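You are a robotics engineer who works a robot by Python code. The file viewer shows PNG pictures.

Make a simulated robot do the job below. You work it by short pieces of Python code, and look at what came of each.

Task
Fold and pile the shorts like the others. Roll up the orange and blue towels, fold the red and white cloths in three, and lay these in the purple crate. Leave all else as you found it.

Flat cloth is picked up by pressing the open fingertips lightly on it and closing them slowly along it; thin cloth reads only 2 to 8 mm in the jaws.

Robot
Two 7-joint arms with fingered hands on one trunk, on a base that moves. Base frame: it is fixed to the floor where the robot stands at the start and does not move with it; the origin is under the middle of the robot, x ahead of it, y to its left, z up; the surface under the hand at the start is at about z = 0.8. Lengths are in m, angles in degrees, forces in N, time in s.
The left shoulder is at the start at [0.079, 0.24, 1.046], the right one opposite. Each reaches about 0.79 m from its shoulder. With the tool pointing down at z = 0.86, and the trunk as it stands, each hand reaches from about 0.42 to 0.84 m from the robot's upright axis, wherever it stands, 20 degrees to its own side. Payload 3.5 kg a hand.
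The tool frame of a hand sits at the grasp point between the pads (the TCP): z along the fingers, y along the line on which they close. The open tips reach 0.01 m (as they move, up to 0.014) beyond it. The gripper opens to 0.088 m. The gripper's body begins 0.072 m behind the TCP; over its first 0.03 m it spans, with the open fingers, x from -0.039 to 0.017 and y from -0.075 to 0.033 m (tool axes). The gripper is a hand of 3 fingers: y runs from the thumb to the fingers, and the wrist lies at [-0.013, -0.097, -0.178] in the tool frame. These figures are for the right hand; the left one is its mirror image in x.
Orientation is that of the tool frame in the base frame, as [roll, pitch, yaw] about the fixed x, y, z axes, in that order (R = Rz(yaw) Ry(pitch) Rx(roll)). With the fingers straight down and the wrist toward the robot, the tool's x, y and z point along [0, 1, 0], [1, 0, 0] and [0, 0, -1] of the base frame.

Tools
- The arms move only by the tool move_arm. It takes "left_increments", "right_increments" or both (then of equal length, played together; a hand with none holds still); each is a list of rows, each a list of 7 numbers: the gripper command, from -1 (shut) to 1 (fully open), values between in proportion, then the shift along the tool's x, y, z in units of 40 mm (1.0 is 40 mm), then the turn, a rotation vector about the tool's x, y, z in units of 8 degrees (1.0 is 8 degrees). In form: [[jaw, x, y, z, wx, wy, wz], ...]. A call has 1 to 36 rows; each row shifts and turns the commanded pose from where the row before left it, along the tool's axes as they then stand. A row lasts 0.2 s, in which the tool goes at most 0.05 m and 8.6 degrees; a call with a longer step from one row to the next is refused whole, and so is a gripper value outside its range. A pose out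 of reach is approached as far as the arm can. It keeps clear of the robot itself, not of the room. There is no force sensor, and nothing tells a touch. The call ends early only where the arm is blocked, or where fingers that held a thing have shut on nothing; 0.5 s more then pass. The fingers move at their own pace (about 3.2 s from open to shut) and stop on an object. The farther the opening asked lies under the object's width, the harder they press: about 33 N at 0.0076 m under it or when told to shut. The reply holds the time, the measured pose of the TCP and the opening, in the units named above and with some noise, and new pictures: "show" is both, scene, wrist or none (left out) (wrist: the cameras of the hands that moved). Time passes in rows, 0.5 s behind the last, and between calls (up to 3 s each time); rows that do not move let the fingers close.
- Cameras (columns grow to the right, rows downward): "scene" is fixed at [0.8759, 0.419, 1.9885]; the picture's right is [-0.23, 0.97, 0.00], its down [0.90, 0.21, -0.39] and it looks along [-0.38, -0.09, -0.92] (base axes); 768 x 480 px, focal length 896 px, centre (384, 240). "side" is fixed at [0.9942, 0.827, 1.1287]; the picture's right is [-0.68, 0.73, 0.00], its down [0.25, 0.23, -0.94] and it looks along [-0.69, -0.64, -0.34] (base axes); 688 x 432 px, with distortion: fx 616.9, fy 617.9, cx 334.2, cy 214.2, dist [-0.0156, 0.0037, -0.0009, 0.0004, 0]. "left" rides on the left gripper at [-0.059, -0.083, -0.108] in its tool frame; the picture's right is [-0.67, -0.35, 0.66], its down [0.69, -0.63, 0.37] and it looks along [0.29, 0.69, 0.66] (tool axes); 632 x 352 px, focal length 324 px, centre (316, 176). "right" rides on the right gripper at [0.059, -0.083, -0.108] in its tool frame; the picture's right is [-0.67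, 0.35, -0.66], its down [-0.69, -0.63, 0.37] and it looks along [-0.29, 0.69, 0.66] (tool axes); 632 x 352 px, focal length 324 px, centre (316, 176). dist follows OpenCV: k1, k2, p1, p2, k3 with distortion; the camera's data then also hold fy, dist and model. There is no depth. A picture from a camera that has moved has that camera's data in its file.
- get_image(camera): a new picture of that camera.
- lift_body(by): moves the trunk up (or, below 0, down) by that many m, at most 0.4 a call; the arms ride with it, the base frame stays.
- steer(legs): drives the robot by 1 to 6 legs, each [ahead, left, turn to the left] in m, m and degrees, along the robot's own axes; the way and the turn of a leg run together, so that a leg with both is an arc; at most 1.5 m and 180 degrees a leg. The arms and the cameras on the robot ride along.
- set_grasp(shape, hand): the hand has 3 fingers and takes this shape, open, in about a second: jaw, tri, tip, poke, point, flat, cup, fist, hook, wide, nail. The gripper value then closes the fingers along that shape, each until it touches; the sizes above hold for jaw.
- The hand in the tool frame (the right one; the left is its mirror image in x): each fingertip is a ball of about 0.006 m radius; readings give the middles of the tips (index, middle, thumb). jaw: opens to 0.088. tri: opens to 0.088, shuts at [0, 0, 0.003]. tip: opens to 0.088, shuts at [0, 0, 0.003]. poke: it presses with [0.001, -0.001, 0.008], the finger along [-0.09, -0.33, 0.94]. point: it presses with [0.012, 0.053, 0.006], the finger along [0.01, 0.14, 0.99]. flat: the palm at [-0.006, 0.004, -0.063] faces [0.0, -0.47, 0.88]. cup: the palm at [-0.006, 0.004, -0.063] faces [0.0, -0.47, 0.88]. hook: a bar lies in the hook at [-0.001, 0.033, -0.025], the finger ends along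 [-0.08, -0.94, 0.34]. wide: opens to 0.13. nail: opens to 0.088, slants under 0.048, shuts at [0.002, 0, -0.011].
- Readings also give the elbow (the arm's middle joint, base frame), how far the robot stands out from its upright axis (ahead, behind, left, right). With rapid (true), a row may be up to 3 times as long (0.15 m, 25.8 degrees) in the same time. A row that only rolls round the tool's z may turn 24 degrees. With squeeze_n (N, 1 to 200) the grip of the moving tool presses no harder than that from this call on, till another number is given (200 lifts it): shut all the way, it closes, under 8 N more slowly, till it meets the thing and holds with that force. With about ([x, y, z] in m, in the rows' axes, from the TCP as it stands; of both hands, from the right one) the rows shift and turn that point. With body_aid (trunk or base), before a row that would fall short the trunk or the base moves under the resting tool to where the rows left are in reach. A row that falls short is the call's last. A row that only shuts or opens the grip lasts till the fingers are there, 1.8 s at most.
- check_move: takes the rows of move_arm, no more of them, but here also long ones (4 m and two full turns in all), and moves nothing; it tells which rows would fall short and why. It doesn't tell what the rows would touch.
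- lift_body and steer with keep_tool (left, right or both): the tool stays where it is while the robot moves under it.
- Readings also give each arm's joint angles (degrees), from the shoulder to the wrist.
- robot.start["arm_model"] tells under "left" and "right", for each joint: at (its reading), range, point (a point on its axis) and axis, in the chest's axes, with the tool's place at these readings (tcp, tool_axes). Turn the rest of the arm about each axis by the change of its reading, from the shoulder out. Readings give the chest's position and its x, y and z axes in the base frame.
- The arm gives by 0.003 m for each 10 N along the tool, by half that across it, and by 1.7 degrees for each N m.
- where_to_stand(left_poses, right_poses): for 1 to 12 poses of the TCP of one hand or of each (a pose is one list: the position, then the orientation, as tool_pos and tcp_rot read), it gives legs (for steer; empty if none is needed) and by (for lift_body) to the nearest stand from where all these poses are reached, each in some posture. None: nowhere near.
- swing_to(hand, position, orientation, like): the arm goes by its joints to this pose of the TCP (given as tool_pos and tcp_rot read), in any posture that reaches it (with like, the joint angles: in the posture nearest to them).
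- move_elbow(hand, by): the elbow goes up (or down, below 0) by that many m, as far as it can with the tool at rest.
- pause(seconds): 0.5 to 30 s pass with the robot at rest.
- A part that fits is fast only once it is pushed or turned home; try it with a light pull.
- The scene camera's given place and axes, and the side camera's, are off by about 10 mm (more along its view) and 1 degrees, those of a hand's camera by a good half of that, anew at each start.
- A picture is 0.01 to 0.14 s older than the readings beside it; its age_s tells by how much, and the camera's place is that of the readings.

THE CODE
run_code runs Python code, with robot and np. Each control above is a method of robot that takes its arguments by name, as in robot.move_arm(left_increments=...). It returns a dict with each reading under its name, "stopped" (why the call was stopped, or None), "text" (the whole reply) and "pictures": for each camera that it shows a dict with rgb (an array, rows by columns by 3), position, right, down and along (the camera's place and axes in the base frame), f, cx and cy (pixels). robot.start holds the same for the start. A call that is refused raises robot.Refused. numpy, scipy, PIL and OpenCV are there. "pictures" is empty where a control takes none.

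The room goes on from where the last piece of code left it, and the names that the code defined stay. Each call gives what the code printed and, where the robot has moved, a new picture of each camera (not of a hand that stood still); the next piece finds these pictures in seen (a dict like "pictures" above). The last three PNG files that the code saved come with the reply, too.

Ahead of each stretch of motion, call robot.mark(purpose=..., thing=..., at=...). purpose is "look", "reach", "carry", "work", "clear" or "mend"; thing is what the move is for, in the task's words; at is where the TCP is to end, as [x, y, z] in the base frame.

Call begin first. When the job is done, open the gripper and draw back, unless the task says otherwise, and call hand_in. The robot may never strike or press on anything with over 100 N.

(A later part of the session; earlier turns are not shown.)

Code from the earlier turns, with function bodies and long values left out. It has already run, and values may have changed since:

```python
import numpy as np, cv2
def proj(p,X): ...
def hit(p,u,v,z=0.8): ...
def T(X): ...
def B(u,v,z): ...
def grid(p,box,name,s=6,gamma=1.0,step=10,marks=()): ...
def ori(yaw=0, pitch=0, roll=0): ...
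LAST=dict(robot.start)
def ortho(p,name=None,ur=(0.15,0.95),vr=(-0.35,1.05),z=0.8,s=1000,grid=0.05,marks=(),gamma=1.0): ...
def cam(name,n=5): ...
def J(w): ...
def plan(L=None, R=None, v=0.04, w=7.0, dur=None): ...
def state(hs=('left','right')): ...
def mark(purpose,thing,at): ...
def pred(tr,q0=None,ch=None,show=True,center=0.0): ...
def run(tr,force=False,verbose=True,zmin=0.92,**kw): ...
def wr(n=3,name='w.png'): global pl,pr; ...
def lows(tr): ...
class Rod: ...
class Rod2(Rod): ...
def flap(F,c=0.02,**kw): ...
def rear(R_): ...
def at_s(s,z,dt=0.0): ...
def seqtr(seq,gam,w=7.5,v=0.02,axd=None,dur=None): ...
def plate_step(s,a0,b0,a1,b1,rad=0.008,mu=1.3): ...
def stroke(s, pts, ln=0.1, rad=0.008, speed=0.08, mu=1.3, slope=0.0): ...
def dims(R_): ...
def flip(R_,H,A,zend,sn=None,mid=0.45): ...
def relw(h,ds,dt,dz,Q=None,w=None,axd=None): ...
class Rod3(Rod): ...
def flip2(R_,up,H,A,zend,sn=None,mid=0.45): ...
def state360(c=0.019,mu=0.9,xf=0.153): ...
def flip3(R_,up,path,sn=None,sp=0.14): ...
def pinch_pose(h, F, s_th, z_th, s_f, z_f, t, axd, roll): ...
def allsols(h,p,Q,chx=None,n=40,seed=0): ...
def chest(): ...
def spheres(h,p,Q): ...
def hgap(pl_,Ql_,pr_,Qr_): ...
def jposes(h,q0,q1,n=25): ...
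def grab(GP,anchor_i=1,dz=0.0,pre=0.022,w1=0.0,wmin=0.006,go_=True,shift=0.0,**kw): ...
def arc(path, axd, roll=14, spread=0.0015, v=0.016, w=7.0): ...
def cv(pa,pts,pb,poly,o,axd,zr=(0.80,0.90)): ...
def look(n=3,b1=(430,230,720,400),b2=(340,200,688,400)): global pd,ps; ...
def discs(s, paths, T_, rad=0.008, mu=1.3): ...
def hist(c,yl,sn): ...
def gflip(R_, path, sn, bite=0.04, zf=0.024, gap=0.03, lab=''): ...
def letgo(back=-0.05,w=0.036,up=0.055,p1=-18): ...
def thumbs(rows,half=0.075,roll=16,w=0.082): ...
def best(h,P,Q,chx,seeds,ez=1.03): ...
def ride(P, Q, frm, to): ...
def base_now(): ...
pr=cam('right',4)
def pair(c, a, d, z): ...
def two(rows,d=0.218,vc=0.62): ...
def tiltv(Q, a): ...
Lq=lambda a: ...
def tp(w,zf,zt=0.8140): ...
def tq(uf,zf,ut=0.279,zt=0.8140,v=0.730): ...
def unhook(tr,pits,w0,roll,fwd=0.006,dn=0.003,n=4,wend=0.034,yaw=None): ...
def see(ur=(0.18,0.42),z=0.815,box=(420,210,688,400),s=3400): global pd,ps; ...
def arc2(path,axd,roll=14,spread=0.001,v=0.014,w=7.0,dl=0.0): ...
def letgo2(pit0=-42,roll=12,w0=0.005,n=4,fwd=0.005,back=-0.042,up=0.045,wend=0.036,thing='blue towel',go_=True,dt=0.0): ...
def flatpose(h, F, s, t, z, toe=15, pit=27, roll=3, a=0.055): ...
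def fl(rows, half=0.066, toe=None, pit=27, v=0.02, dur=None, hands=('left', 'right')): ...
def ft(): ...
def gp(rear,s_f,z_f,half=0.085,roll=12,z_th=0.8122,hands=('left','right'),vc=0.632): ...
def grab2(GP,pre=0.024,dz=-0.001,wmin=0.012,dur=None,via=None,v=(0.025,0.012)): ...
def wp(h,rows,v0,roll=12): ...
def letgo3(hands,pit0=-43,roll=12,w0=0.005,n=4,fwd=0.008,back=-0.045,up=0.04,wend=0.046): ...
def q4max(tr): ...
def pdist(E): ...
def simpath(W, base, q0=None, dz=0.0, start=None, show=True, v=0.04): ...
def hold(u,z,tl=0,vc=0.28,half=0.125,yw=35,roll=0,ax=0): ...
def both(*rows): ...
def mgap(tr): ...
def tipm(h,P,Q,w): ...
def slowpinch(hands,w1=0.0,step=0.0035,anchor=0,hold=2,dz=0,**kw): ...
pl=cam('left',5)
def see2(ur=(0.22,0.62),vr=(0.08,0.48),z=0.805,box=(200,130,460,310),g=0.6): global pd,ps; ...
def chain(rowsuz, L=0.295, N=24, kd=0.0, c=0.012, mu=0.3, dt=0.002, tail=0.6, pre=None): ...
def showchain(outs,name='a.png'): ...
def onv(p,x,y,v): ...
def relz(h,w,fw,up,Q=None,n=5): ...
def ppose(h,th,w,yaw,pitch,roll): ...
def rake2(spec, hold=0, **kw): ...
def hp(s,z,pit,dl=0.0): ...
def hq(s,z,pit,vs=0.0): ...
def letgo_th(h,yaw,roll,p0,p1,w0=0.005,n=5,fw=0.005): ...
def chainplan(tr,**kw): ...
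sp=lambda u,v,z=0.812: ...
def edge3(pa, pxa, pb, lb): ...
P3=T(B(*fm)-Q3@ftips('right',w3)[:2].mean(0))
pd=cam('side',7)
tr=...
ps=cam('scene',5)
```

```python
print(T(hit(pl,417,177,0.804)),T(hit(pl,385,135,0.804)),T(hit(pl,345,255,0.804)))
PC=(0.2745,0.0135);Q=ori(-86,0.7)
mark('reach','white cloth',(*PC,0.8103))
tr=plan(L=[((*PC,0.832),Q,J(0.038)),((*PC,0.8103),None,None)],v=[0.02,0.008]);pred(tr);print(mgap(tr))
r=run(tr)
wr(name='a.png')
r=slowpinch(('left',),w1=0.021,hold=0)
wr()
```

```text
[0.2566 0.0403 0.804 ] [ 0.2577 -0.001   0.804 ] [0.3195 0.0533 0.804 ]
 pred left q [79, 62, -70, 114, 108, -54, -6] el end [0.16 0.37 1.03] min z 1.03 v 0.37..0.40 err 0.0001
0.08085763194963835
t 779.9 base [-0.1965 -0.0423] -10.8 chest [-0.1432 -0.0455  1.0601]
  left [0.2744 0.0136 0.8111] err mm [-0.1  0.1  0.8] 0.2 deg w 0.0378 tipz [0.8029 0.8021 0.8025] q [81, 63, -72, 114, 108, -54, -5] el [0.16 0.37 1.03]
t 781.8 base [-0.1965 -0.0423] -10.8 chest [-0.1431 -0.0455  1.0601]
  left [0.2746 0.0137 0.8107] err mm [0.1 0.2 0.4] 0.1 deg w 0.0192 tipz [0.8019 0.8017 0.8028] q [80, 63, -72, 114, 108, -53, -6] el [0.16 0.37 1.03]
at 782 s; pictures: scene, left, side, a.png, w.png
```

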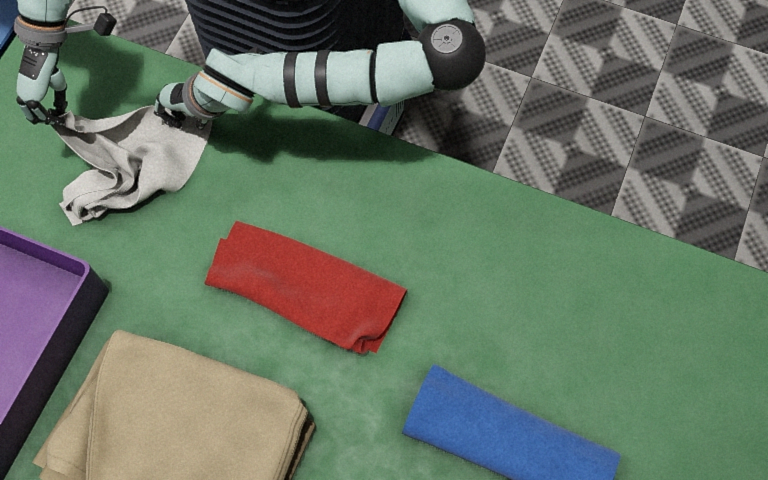

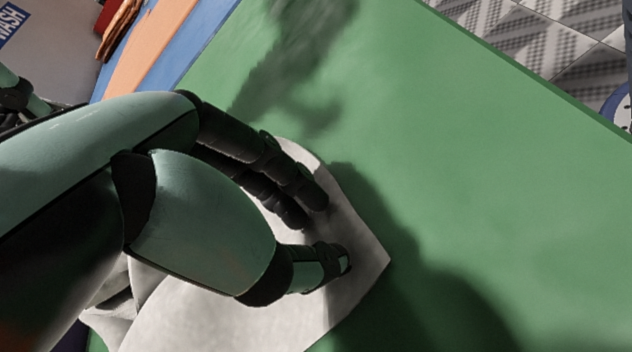

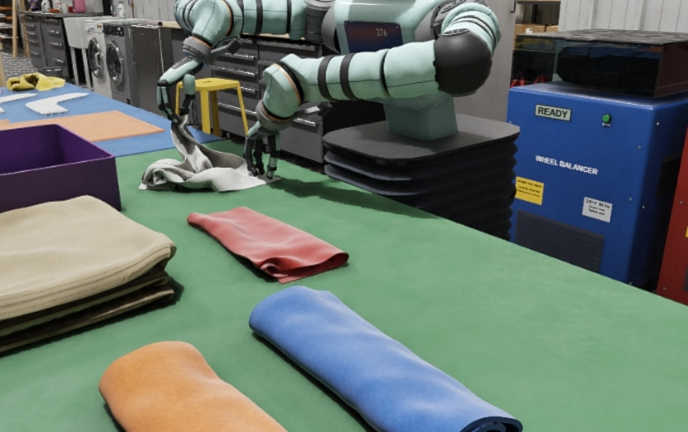

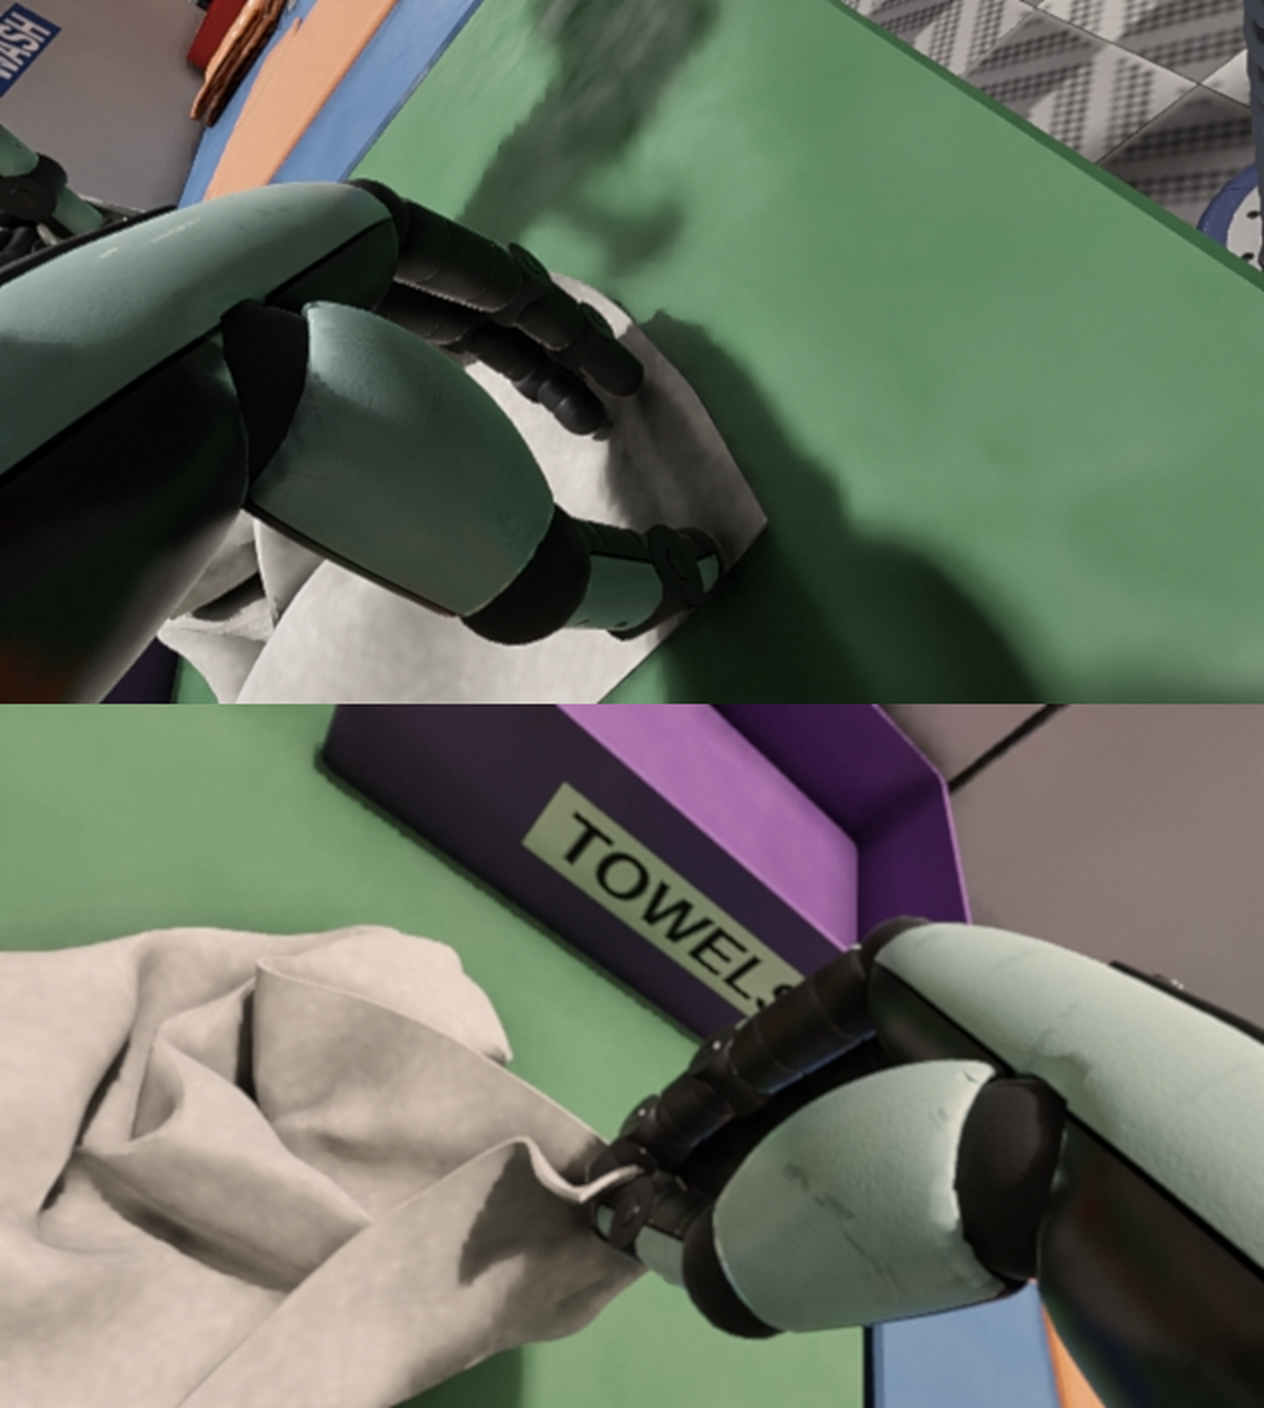

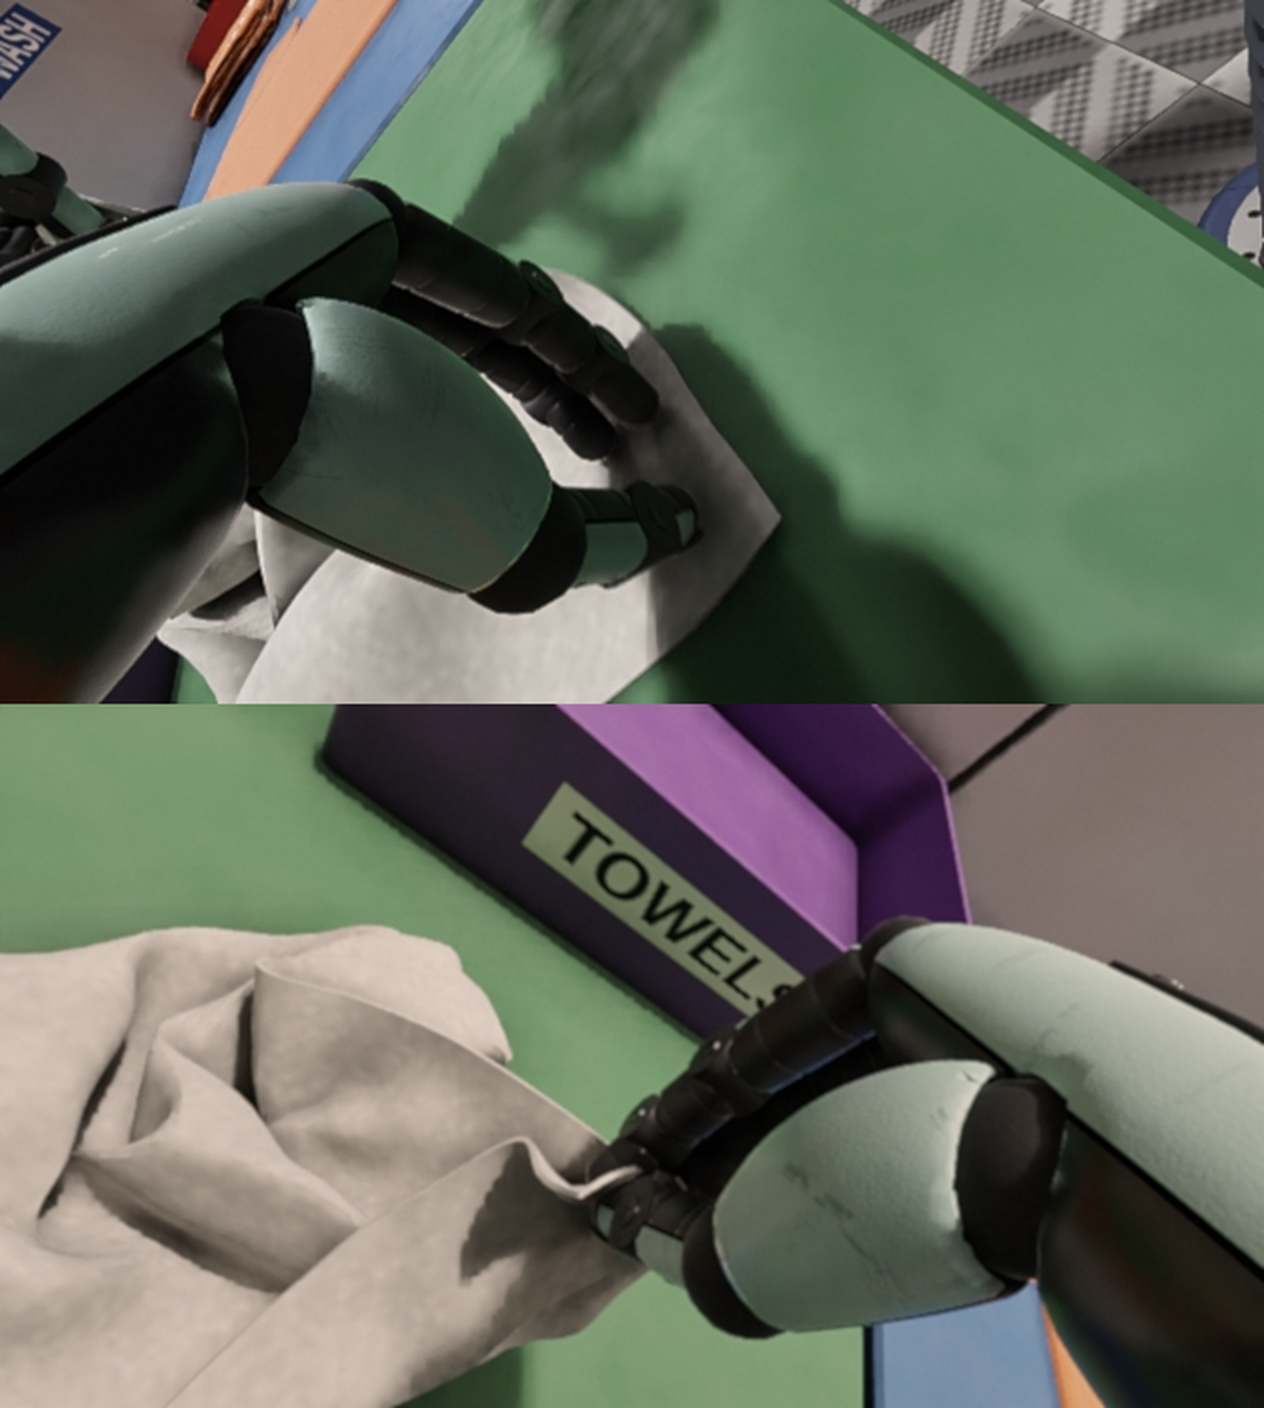

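```python
print(T(hit(pl,390,258,0.804)),T(hit(pl,340,190,0.804)),T(hit(pl,335,328,0.804)))
c=T(hit(pl,390,258,0.804))
PC=(c[0]+0.0165,c[1]-0.0275);Q=ori(-87,0.8)
mark('mend','white cloth',(*PC,0.807))
tr=plan(L=[((PC[0],PC[1],0.819),Q,J(0.03)),((*PC,0.819),None,J(0.041)),((*PC,0.8072),None,None)],v=0.008,dur=[2,3,3])
r=run(tr,force=True)
wr(name='a.png')
r=slowpinch(('left',),w1=0.021,hold=0,squeeze_n=30)
wr()
```

```text
[0.2529 0.0405 0.804 ] [ 2.59e-01 -5.00e-04  8.04e-01] [0.2859 0.0505 0.804 ]
t 784.2 base [-0.1965 -0.0423] -10.8 chest [-0.1441 -0.0455  1.0604]
  left [0.2687 0.0128 0.8107] err mm [-0.7 -0.2  3.5] 0.3 deg w 0.041 tipz [0.8018 0.8018 0.8022] q [80, 63, -72, 115, 108, -54, -6] el [0.16 0.37 1.03]
t 787.0 base [-0.1965 -0.0423] -10.8 chest [-0.1441 -0.0457  1.0603]
  left [0.2686 0.0124 0.811 ] err mm [-0.8 -0.6  3.8] 0.3 deg w 0.0221 tipz [0.8014 0.803  0.8028] q [80, 63, -71, 115, 108, -54, -6] el [0.16 0.37 1.03]
at 787 s; pictures: scene, left, side, a.png, w.png
```

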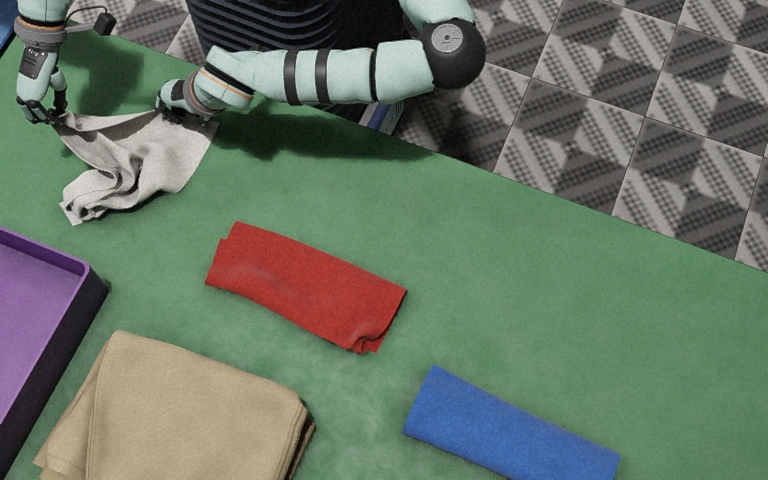

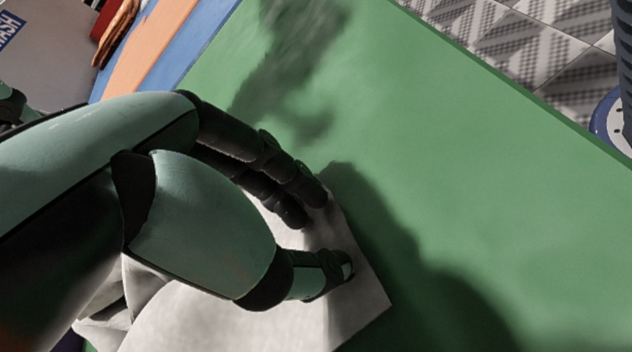

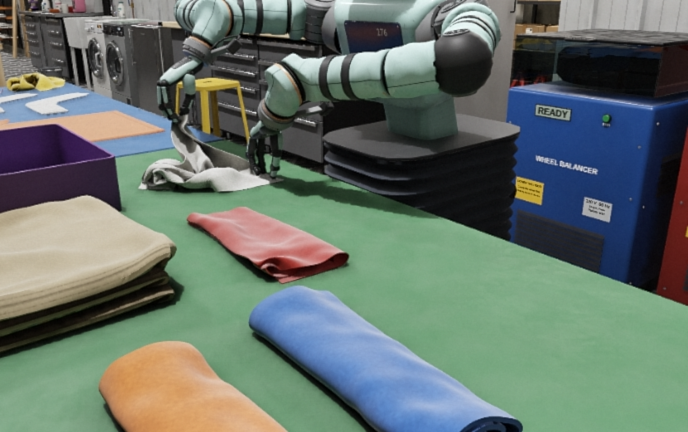

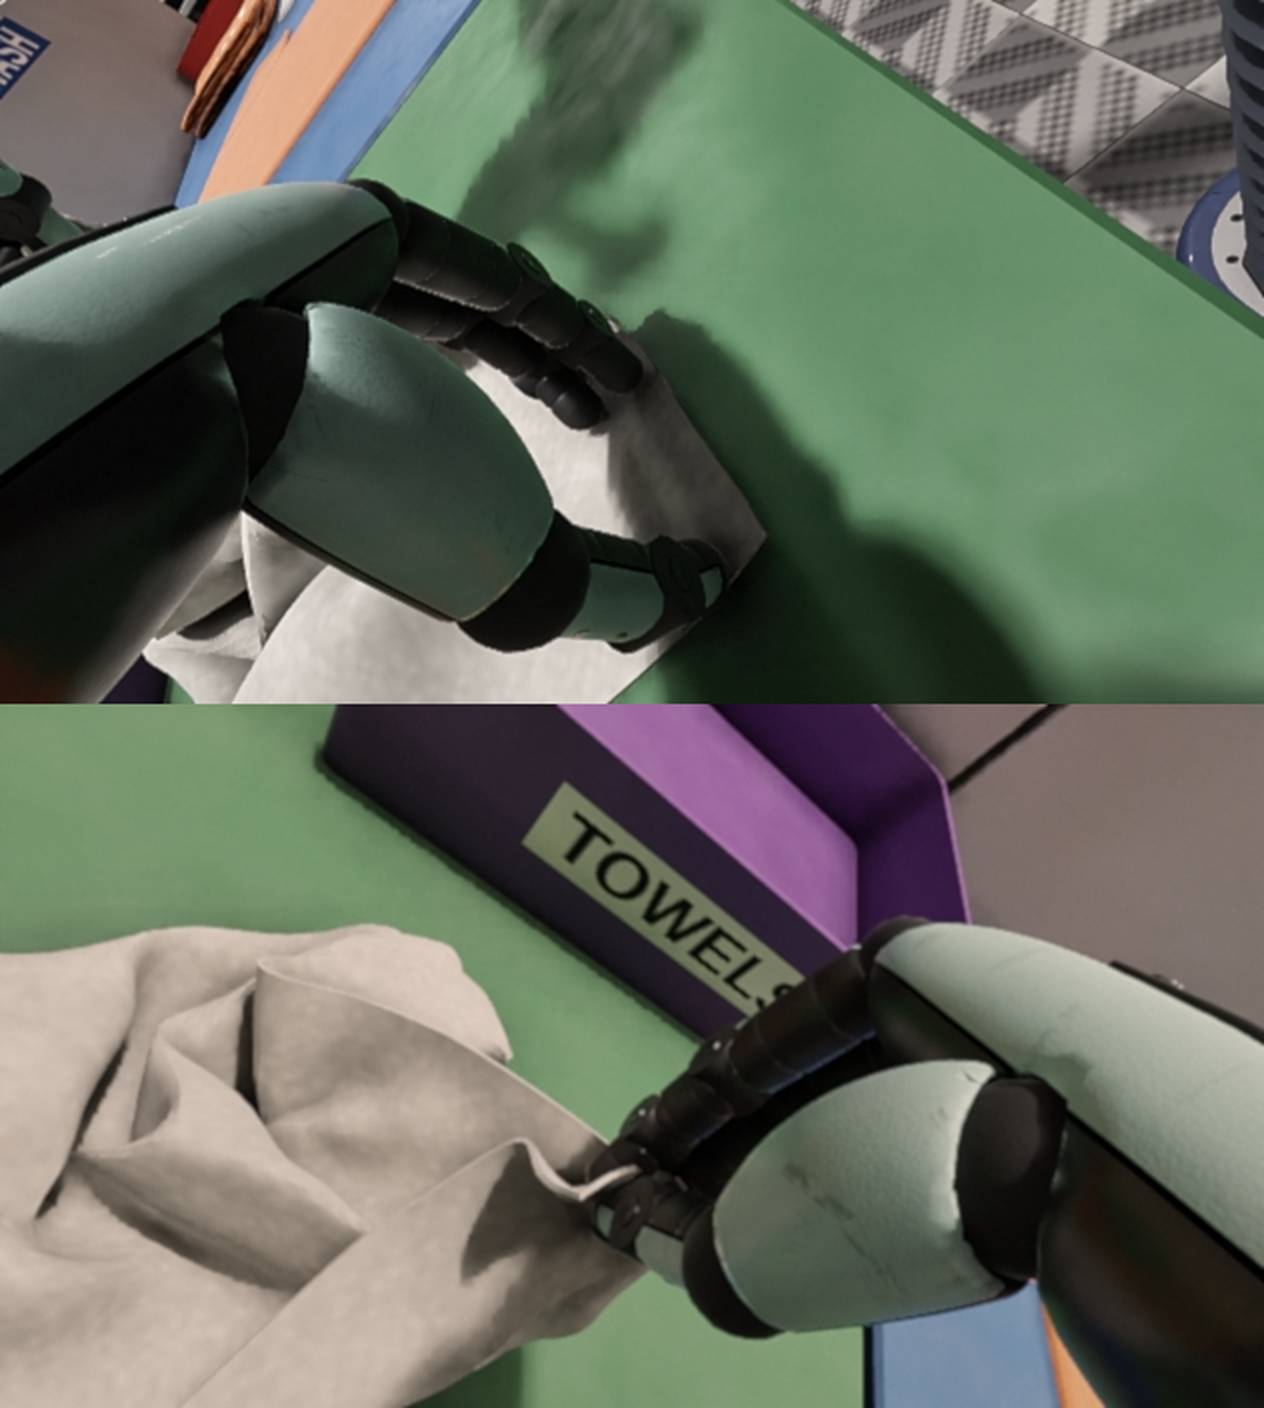

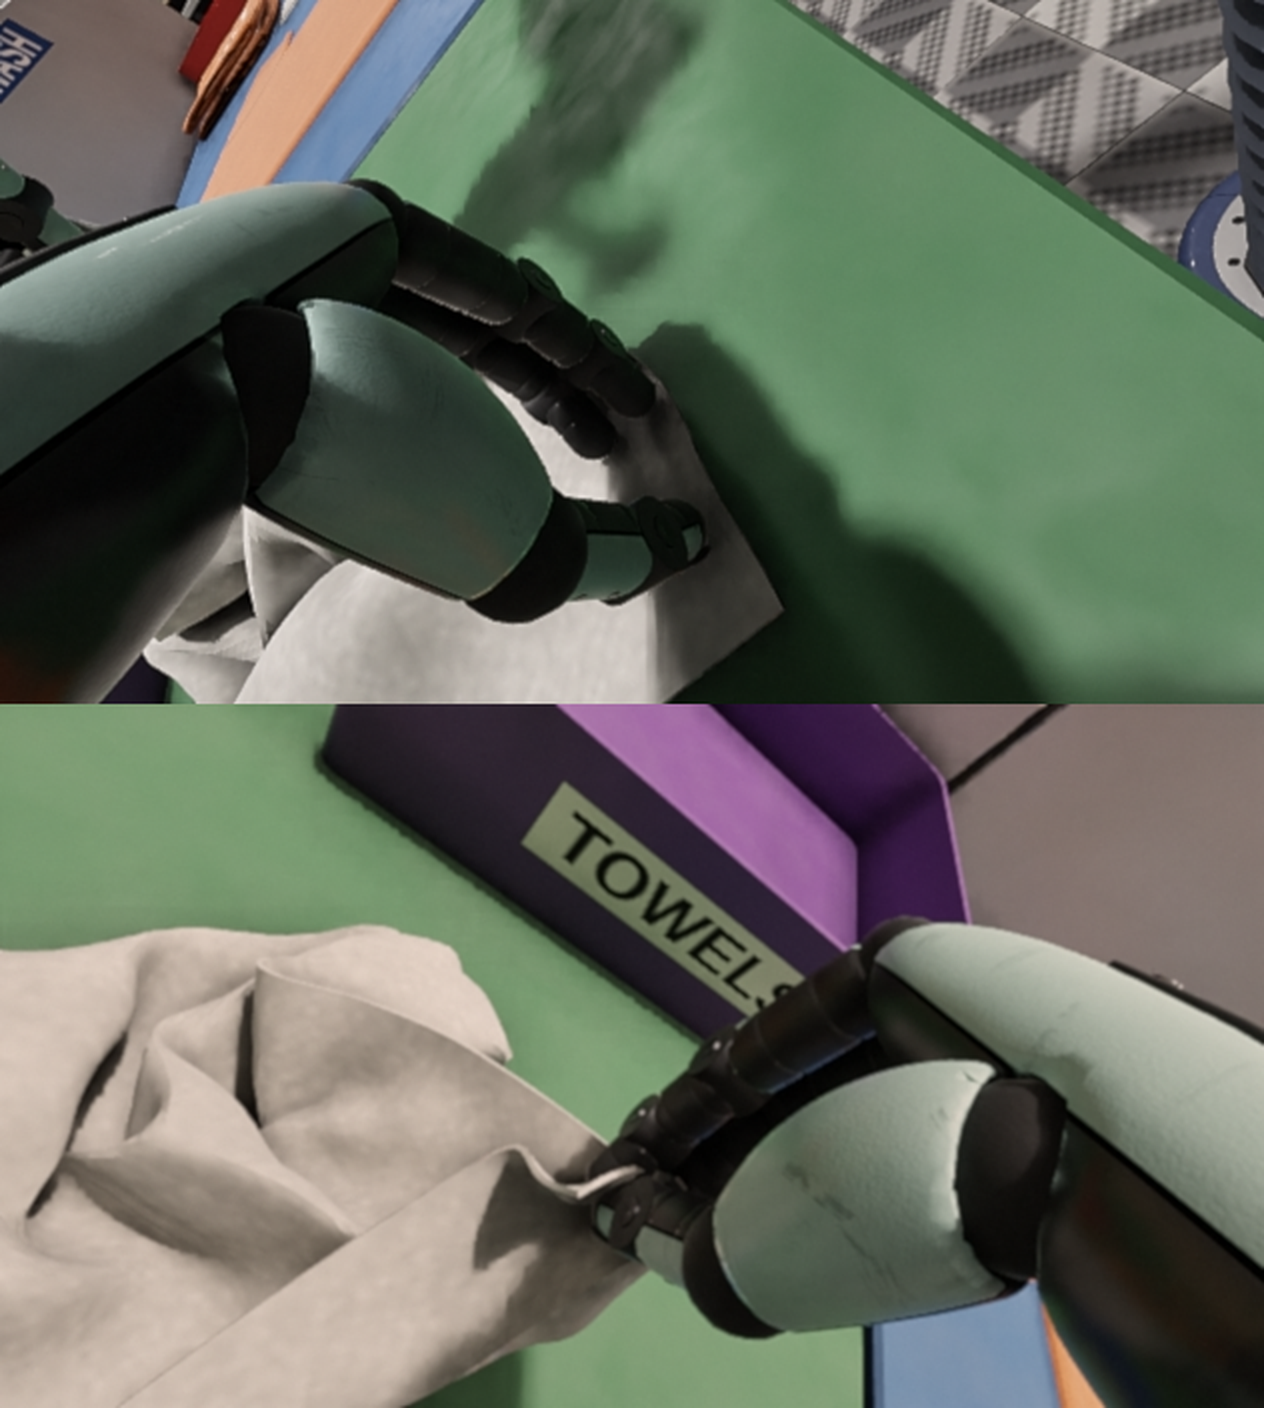

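```python
state()
see2((0.18,0.56),(-0.3,0.16),0.803,(0,100,400,400),0.8) if False else None
```

```text
t 787.0 base [-0.1965 -0.0423] -10.8 chest [-0.1441 -0.0457  1.0603]
  left [0.2686 0.0124 0.811 ] err mm [-0.8 -0.6  3.8] 0.3 deg w 0.0221 tipz [0.8014 0.803  0.8028] q [80, 63, -71, 115, 108, -54, -6] el [0.16 0.37 1.03]
  right [ 0.3743 -0.1148  0.9051] err mm [-0.7  0.2  0.1] 0.2 deg w 0.0 tipz [0.8964 0.8955 0.8989] q [100, 48, -73, 107, 87, -100, 124] el [ 0.18 -0.4   1.09]
at 787 s; pictures: none, as the robot has not moved
```

```python
ps=cam('scene',4);pd=cam('side',5);wr()
ortho(ps,'a.png',(0.18,0.56),(-0.24,0.16),0.805,3000,gamma=1.0,grid=0.02)
print([np.round(proj(pd,B(u,v,0.805)),0) for u,v in ((0.25,0.05),(0.5,-0.15),(0.5,0.05),(0.25,-0.15))])
grid(pd,(300,80,560,250),'b.png',s=4.5,gamma=1.0,step=20)
```

```text
[array([286., 177.]), array([114., 179.]), array([159., 206.]), array([232., 156.])]
at 787 s; pictures: w.png, a.png, b.png
```

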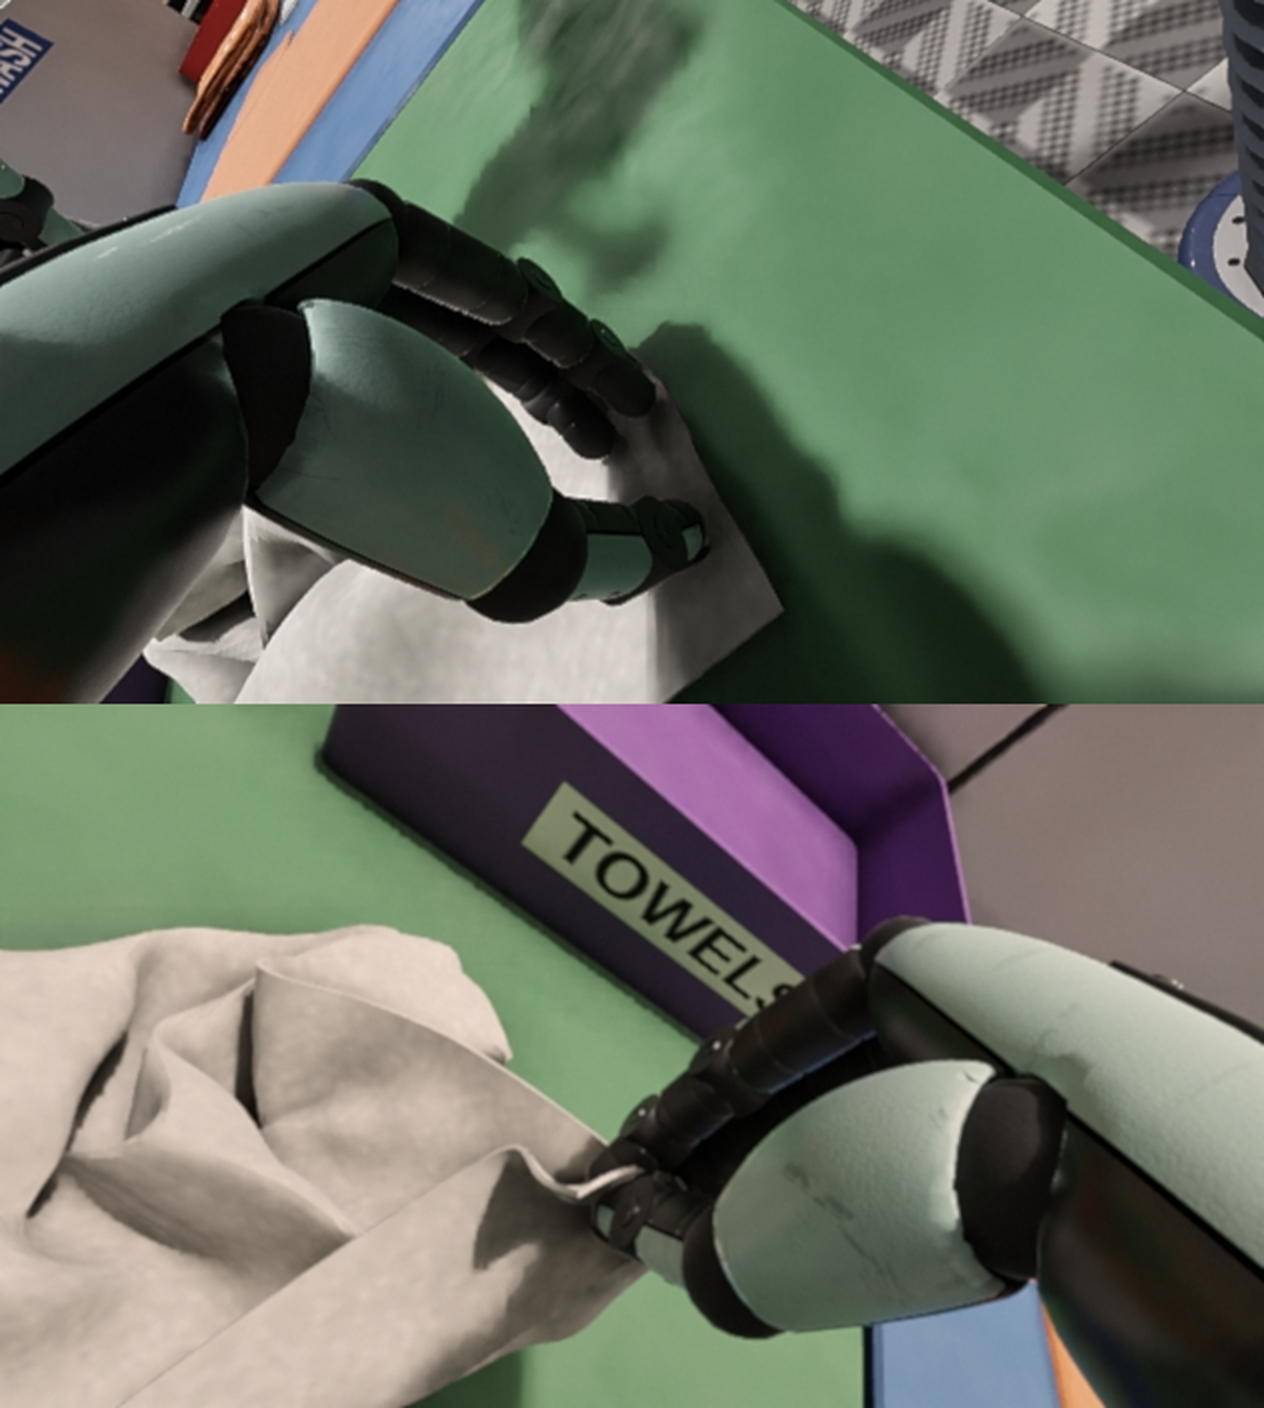

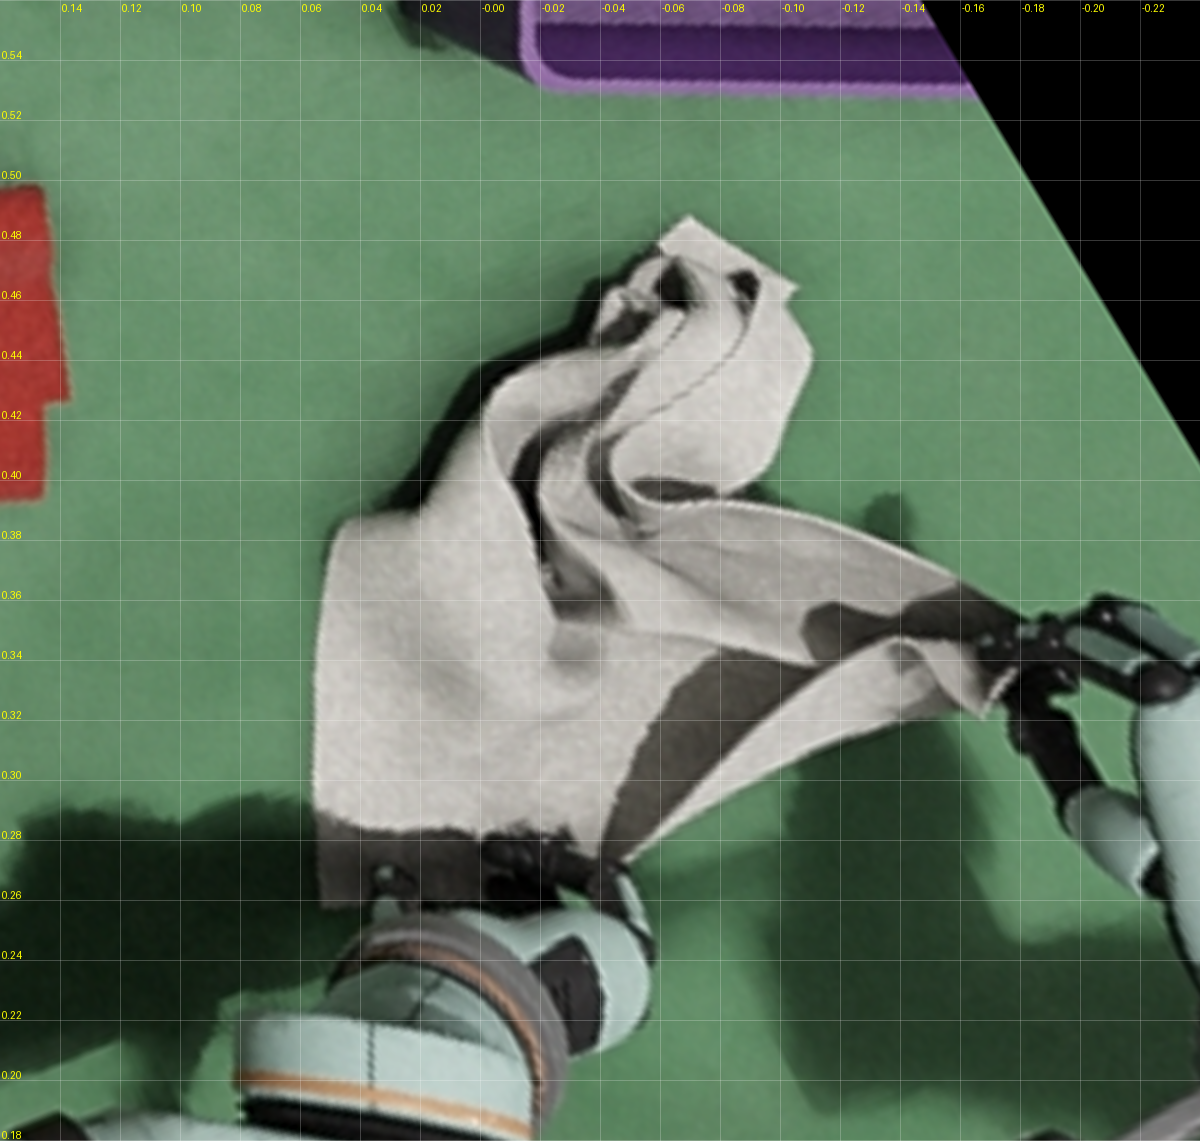

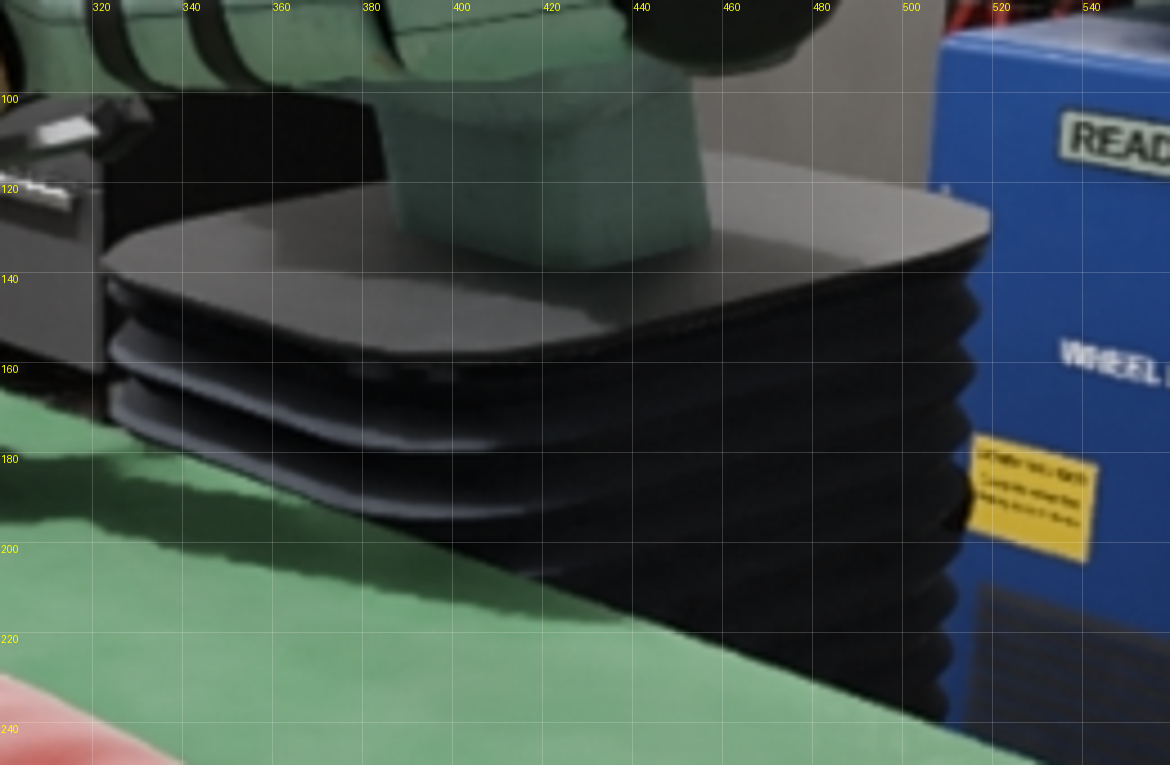

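```python
Lw=[((0.269,0.018,0.83),None,J(0.03)),((0.275,0.09,0.89),ori(-45,0,-25),J(0.05)),((0.27,0.13,0.92),ori(20,0,-60),J(0.05))]
Rw=[((0.375,-0.115,0.93),None,None),((0.37,-0.09,1.04),ori(-10,5,8),None),((0.345,-0.02,1.15),ori(-5,12,12),None)]
tr=plan(L=Lw,R=Rw,v=0.03)
print(len(tr['left']),mgap(tr),q4max(tr));print(pred(tr))
```

```text
23 0.08932332024957043 {'left': np.float64(144.0), 'right': np.float64(105.9)}
 pred left q [31, 100, -34, 144, 15, -40, 169] el end [-0.02  0.48  1.09] min z 1.04 v 0.38..0.48 err 0.0215
 pred right q [127, 41, -64, 95, 105, -110, 124] el end [ 0.17 -0.33  1.22] min z 1.10 v -0.40..-0.33 err 0.0003
{'left': array([ 30.50234155,  99.7977847 , -33.54818486, 144.        ,
        14.99530209, -39.58908046, 169.19709845]), 'right': array([ 127.00106878,   40.78885304,  -64.49755508,   95.38569836,
        105.00774269, -110.03376472,  123.50924549])}
at 787 s; pictures: none, as the robot has not moved
```

```python
for (P,yw,pt,rl) in [((0.36,0.11,0.92),0,0,-60),((0.38,0.11,0.92),20,0,-60),((0.38,0.11,0.92),-20,0,-60),((0.40,0.10,0.92),30,-20,-60),((0.40,0.10,0.92),0,-20,-60),((0.42,0.04,0.90),0,0,-60),((0.42,0.04,0.90),30,0,-60),((0.42,0.04,0.90),50,0,-60),((0.42,0.04,0.90),-40,0,-60),((0.42,0.04,0.90),0,0,-80)]:
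    Lw=[((0.269,0.018,0.83),None,J(0.03)),((0.31,0.08,0.89),ori(-50,0,-25),J(0.05)),(P,ori(yw,pt,rl),J(0.05))]
    tr=plan(L=Lw,v=0.03);print(P,yw,pt,rl,q4max(tr));pred(tr)
Rw=[((0.375,-0.115,0.93),None,None),((0.39,-0.09,1.04),ori(-10,5,8),None),((0.41,-0.01,1.15),ori(-5,12,12),None)]
tr=plan(R=Rw,v=0.03);pred(tr)
```

```text
(0.36, 0.11, 0.92) 0 0 -60 {'left': np.float64(117.3)}
 pred left q [85, 90, -86, 117, 122, -1, 39] el end [0.07 0.45 1.11] min z 1.04 v 0.38..0.45 err 0.0003
(0.38, 0.11, 0.92) 20 0 -60 {'left': np.float64(125.0)}
 pred left q [54, 81, -47, 125, 37, -39, 143] el end [0.06 0.45 1.03] min z 1.03 v 0.38..0.46 err 0.0002
(0.38, 0.11, 0.92) -20 0 -60 {'left': np.float64(115.8)}
 pred left q [68, 78, -59, 95, 160, -41, 10] el end [0.1  0.43 1.04] min z 1.04 v 0.38..0.43 err 0.0002
(0.4, 0.1, 0.92) 30 -20 -60 {'left': np.float64(120.4)}
 pred left q [81, 82, -72, 120, 56, -43, 158] el end [0.1  0.43 1.09] min z 1.04 v 0.38..0.44 err 0.0002
(0.4, 0.1, 0.92) 0 -20 -60 {'left': np.float64(115.8)}
 pred left q [87, 81, -80, 101, 135, -30, 57] el end [0.11 0.42 1.1 ] min z 1.04 v 0.38..0.43 err 0.0003
(0.42, 0.04, 0.9) 0 0 -60 {'left': np.float64(115.8)}
 pred left q [106, 71, -111, 104, 114, 11, 51] el end [0.15 0.38 1.13] min z 1.04 v 0.38..0.42 err 0.0002
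(0.42, 0.04, 0.9) 30 0 -60 {'left': np.float64(119.7)}
 pred left q [60, 59, -49, 119, 33, -66, 154] el end [0.13 0.39 0.96] min z 0.96 v 0.38..0.43 err 0.0003
(0.42, 0.04, 0.9) 50 0 -60 {'left': np.float64(125.3)}
 pred left q [58, 44, -45, 120, 33, -103, 172] el end [0.14 0.33 0.91] min z 0.91 v 0.33..0.43 err 0.0003
(0.42, 0.04, 0.9) -40 0 -60 {'left': np.float64(115.8)}
 pred left q [77, 52, -57, 62, 164, -74, 10] el end [0.18 0.33 1.  ] min z 1.00 v 0.33..0.42 err 0.0003
(0.42, 0.04, 0.9) 0 0 -80 {'left': np.float64(115.8)}
 pred left q [56, 63, -51, 98, 152, -7, 6] el end [0.11 0.4  0.96] min z 0.96 v 0.38..0.43 err 0.0003
 pred right q [124, 34, -63, 79, 97, -104, 110] el end [ 0.18 -0.3   1.2 ] min z 1.10 v -0.40..-0.30 err 0.0001
at 787 s; pictures: none, as the robot has not moved
```

```python
mark('mend','white cloth',(0.41,-0.02,1.15))
Lw=[((0.269,0.018,0.83),None,J(0.03)),((0.30,0.09,0.885),ori(-55,0,-22),J(0.05)),((0.375,0.135,0.92),ori(-22,0,-50),J(0.05))]
Rw=[((0.375,-0.115,0.925),None,None),((0.39,-0.10,1.05),ori(-12,5,8),None),((0.41,-0.02,1.15),ori(-12,12,12),None)]
tr=plan(L=Lw,R=Rw,v=0.022)
print(len(tr['left']),mgap(tr),q4max(tr),lows(tr));pred(tr)
r=run(tr)
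ps=cam('scene',4);pd=cam('side',5);wr()
grid(pd,(80,0,340,240),'b.png',s=4.5,gamma=1.0,step=20)
print([np.round(proj(ps,B(*p)),0) for p in ((0.41,-0.02,1.15),(0.41,-0.02,0.8))])
grid(ps,(0,40,300,340),'a.png',s=4,gamma=1.0,step=20)
```

```text
16 0.08699171242006185 {'left': np.float64(115.7), 'right': np.float64(106.1)} {'left': np.float64(0.8133), 'right': np.float64(0.9073)}
 pred left q [73, 82, -64, 97, 154, -44, 12] el end [0.09 0.44 1.07] min z 1.04 v 0.38..0.44 err 0.0003
 pred right q [126, 34, -66, 79, 99, -109, 118] el end [ 0.18 -0.3   1.21] min z 1.09 v -0.40..-0.30 err 0.0002
t 791.0 base [-0.1965 -0.0423] -10.8 chest [-0.1422 -0.0445  1.0581]
  left [0.3748 0.1362 0.9196] err mm [-0.2  1.2 -0.4] 0.1 deg w 0.049 tipz [0.9152 0.9045 0.9126] q [69, 82, -57, 98, 149, -46, 17] el [0.09 0.44 1.06]
  right [ 0.4098 -0.0186  1.1502] err mm [-0.2  1.4  0.2] 0.3 deg w 0.0 tipz [1.1431 1.1407 1.1434] q [128, 35, -67, 80, 100, -109, 119] el [ 0.18 -0.3   1.21]
[array([46., 56.]), array([129., 193.])]
at 792 s; pictures: scene, right, left, side, w.png, b.png, a.png
```

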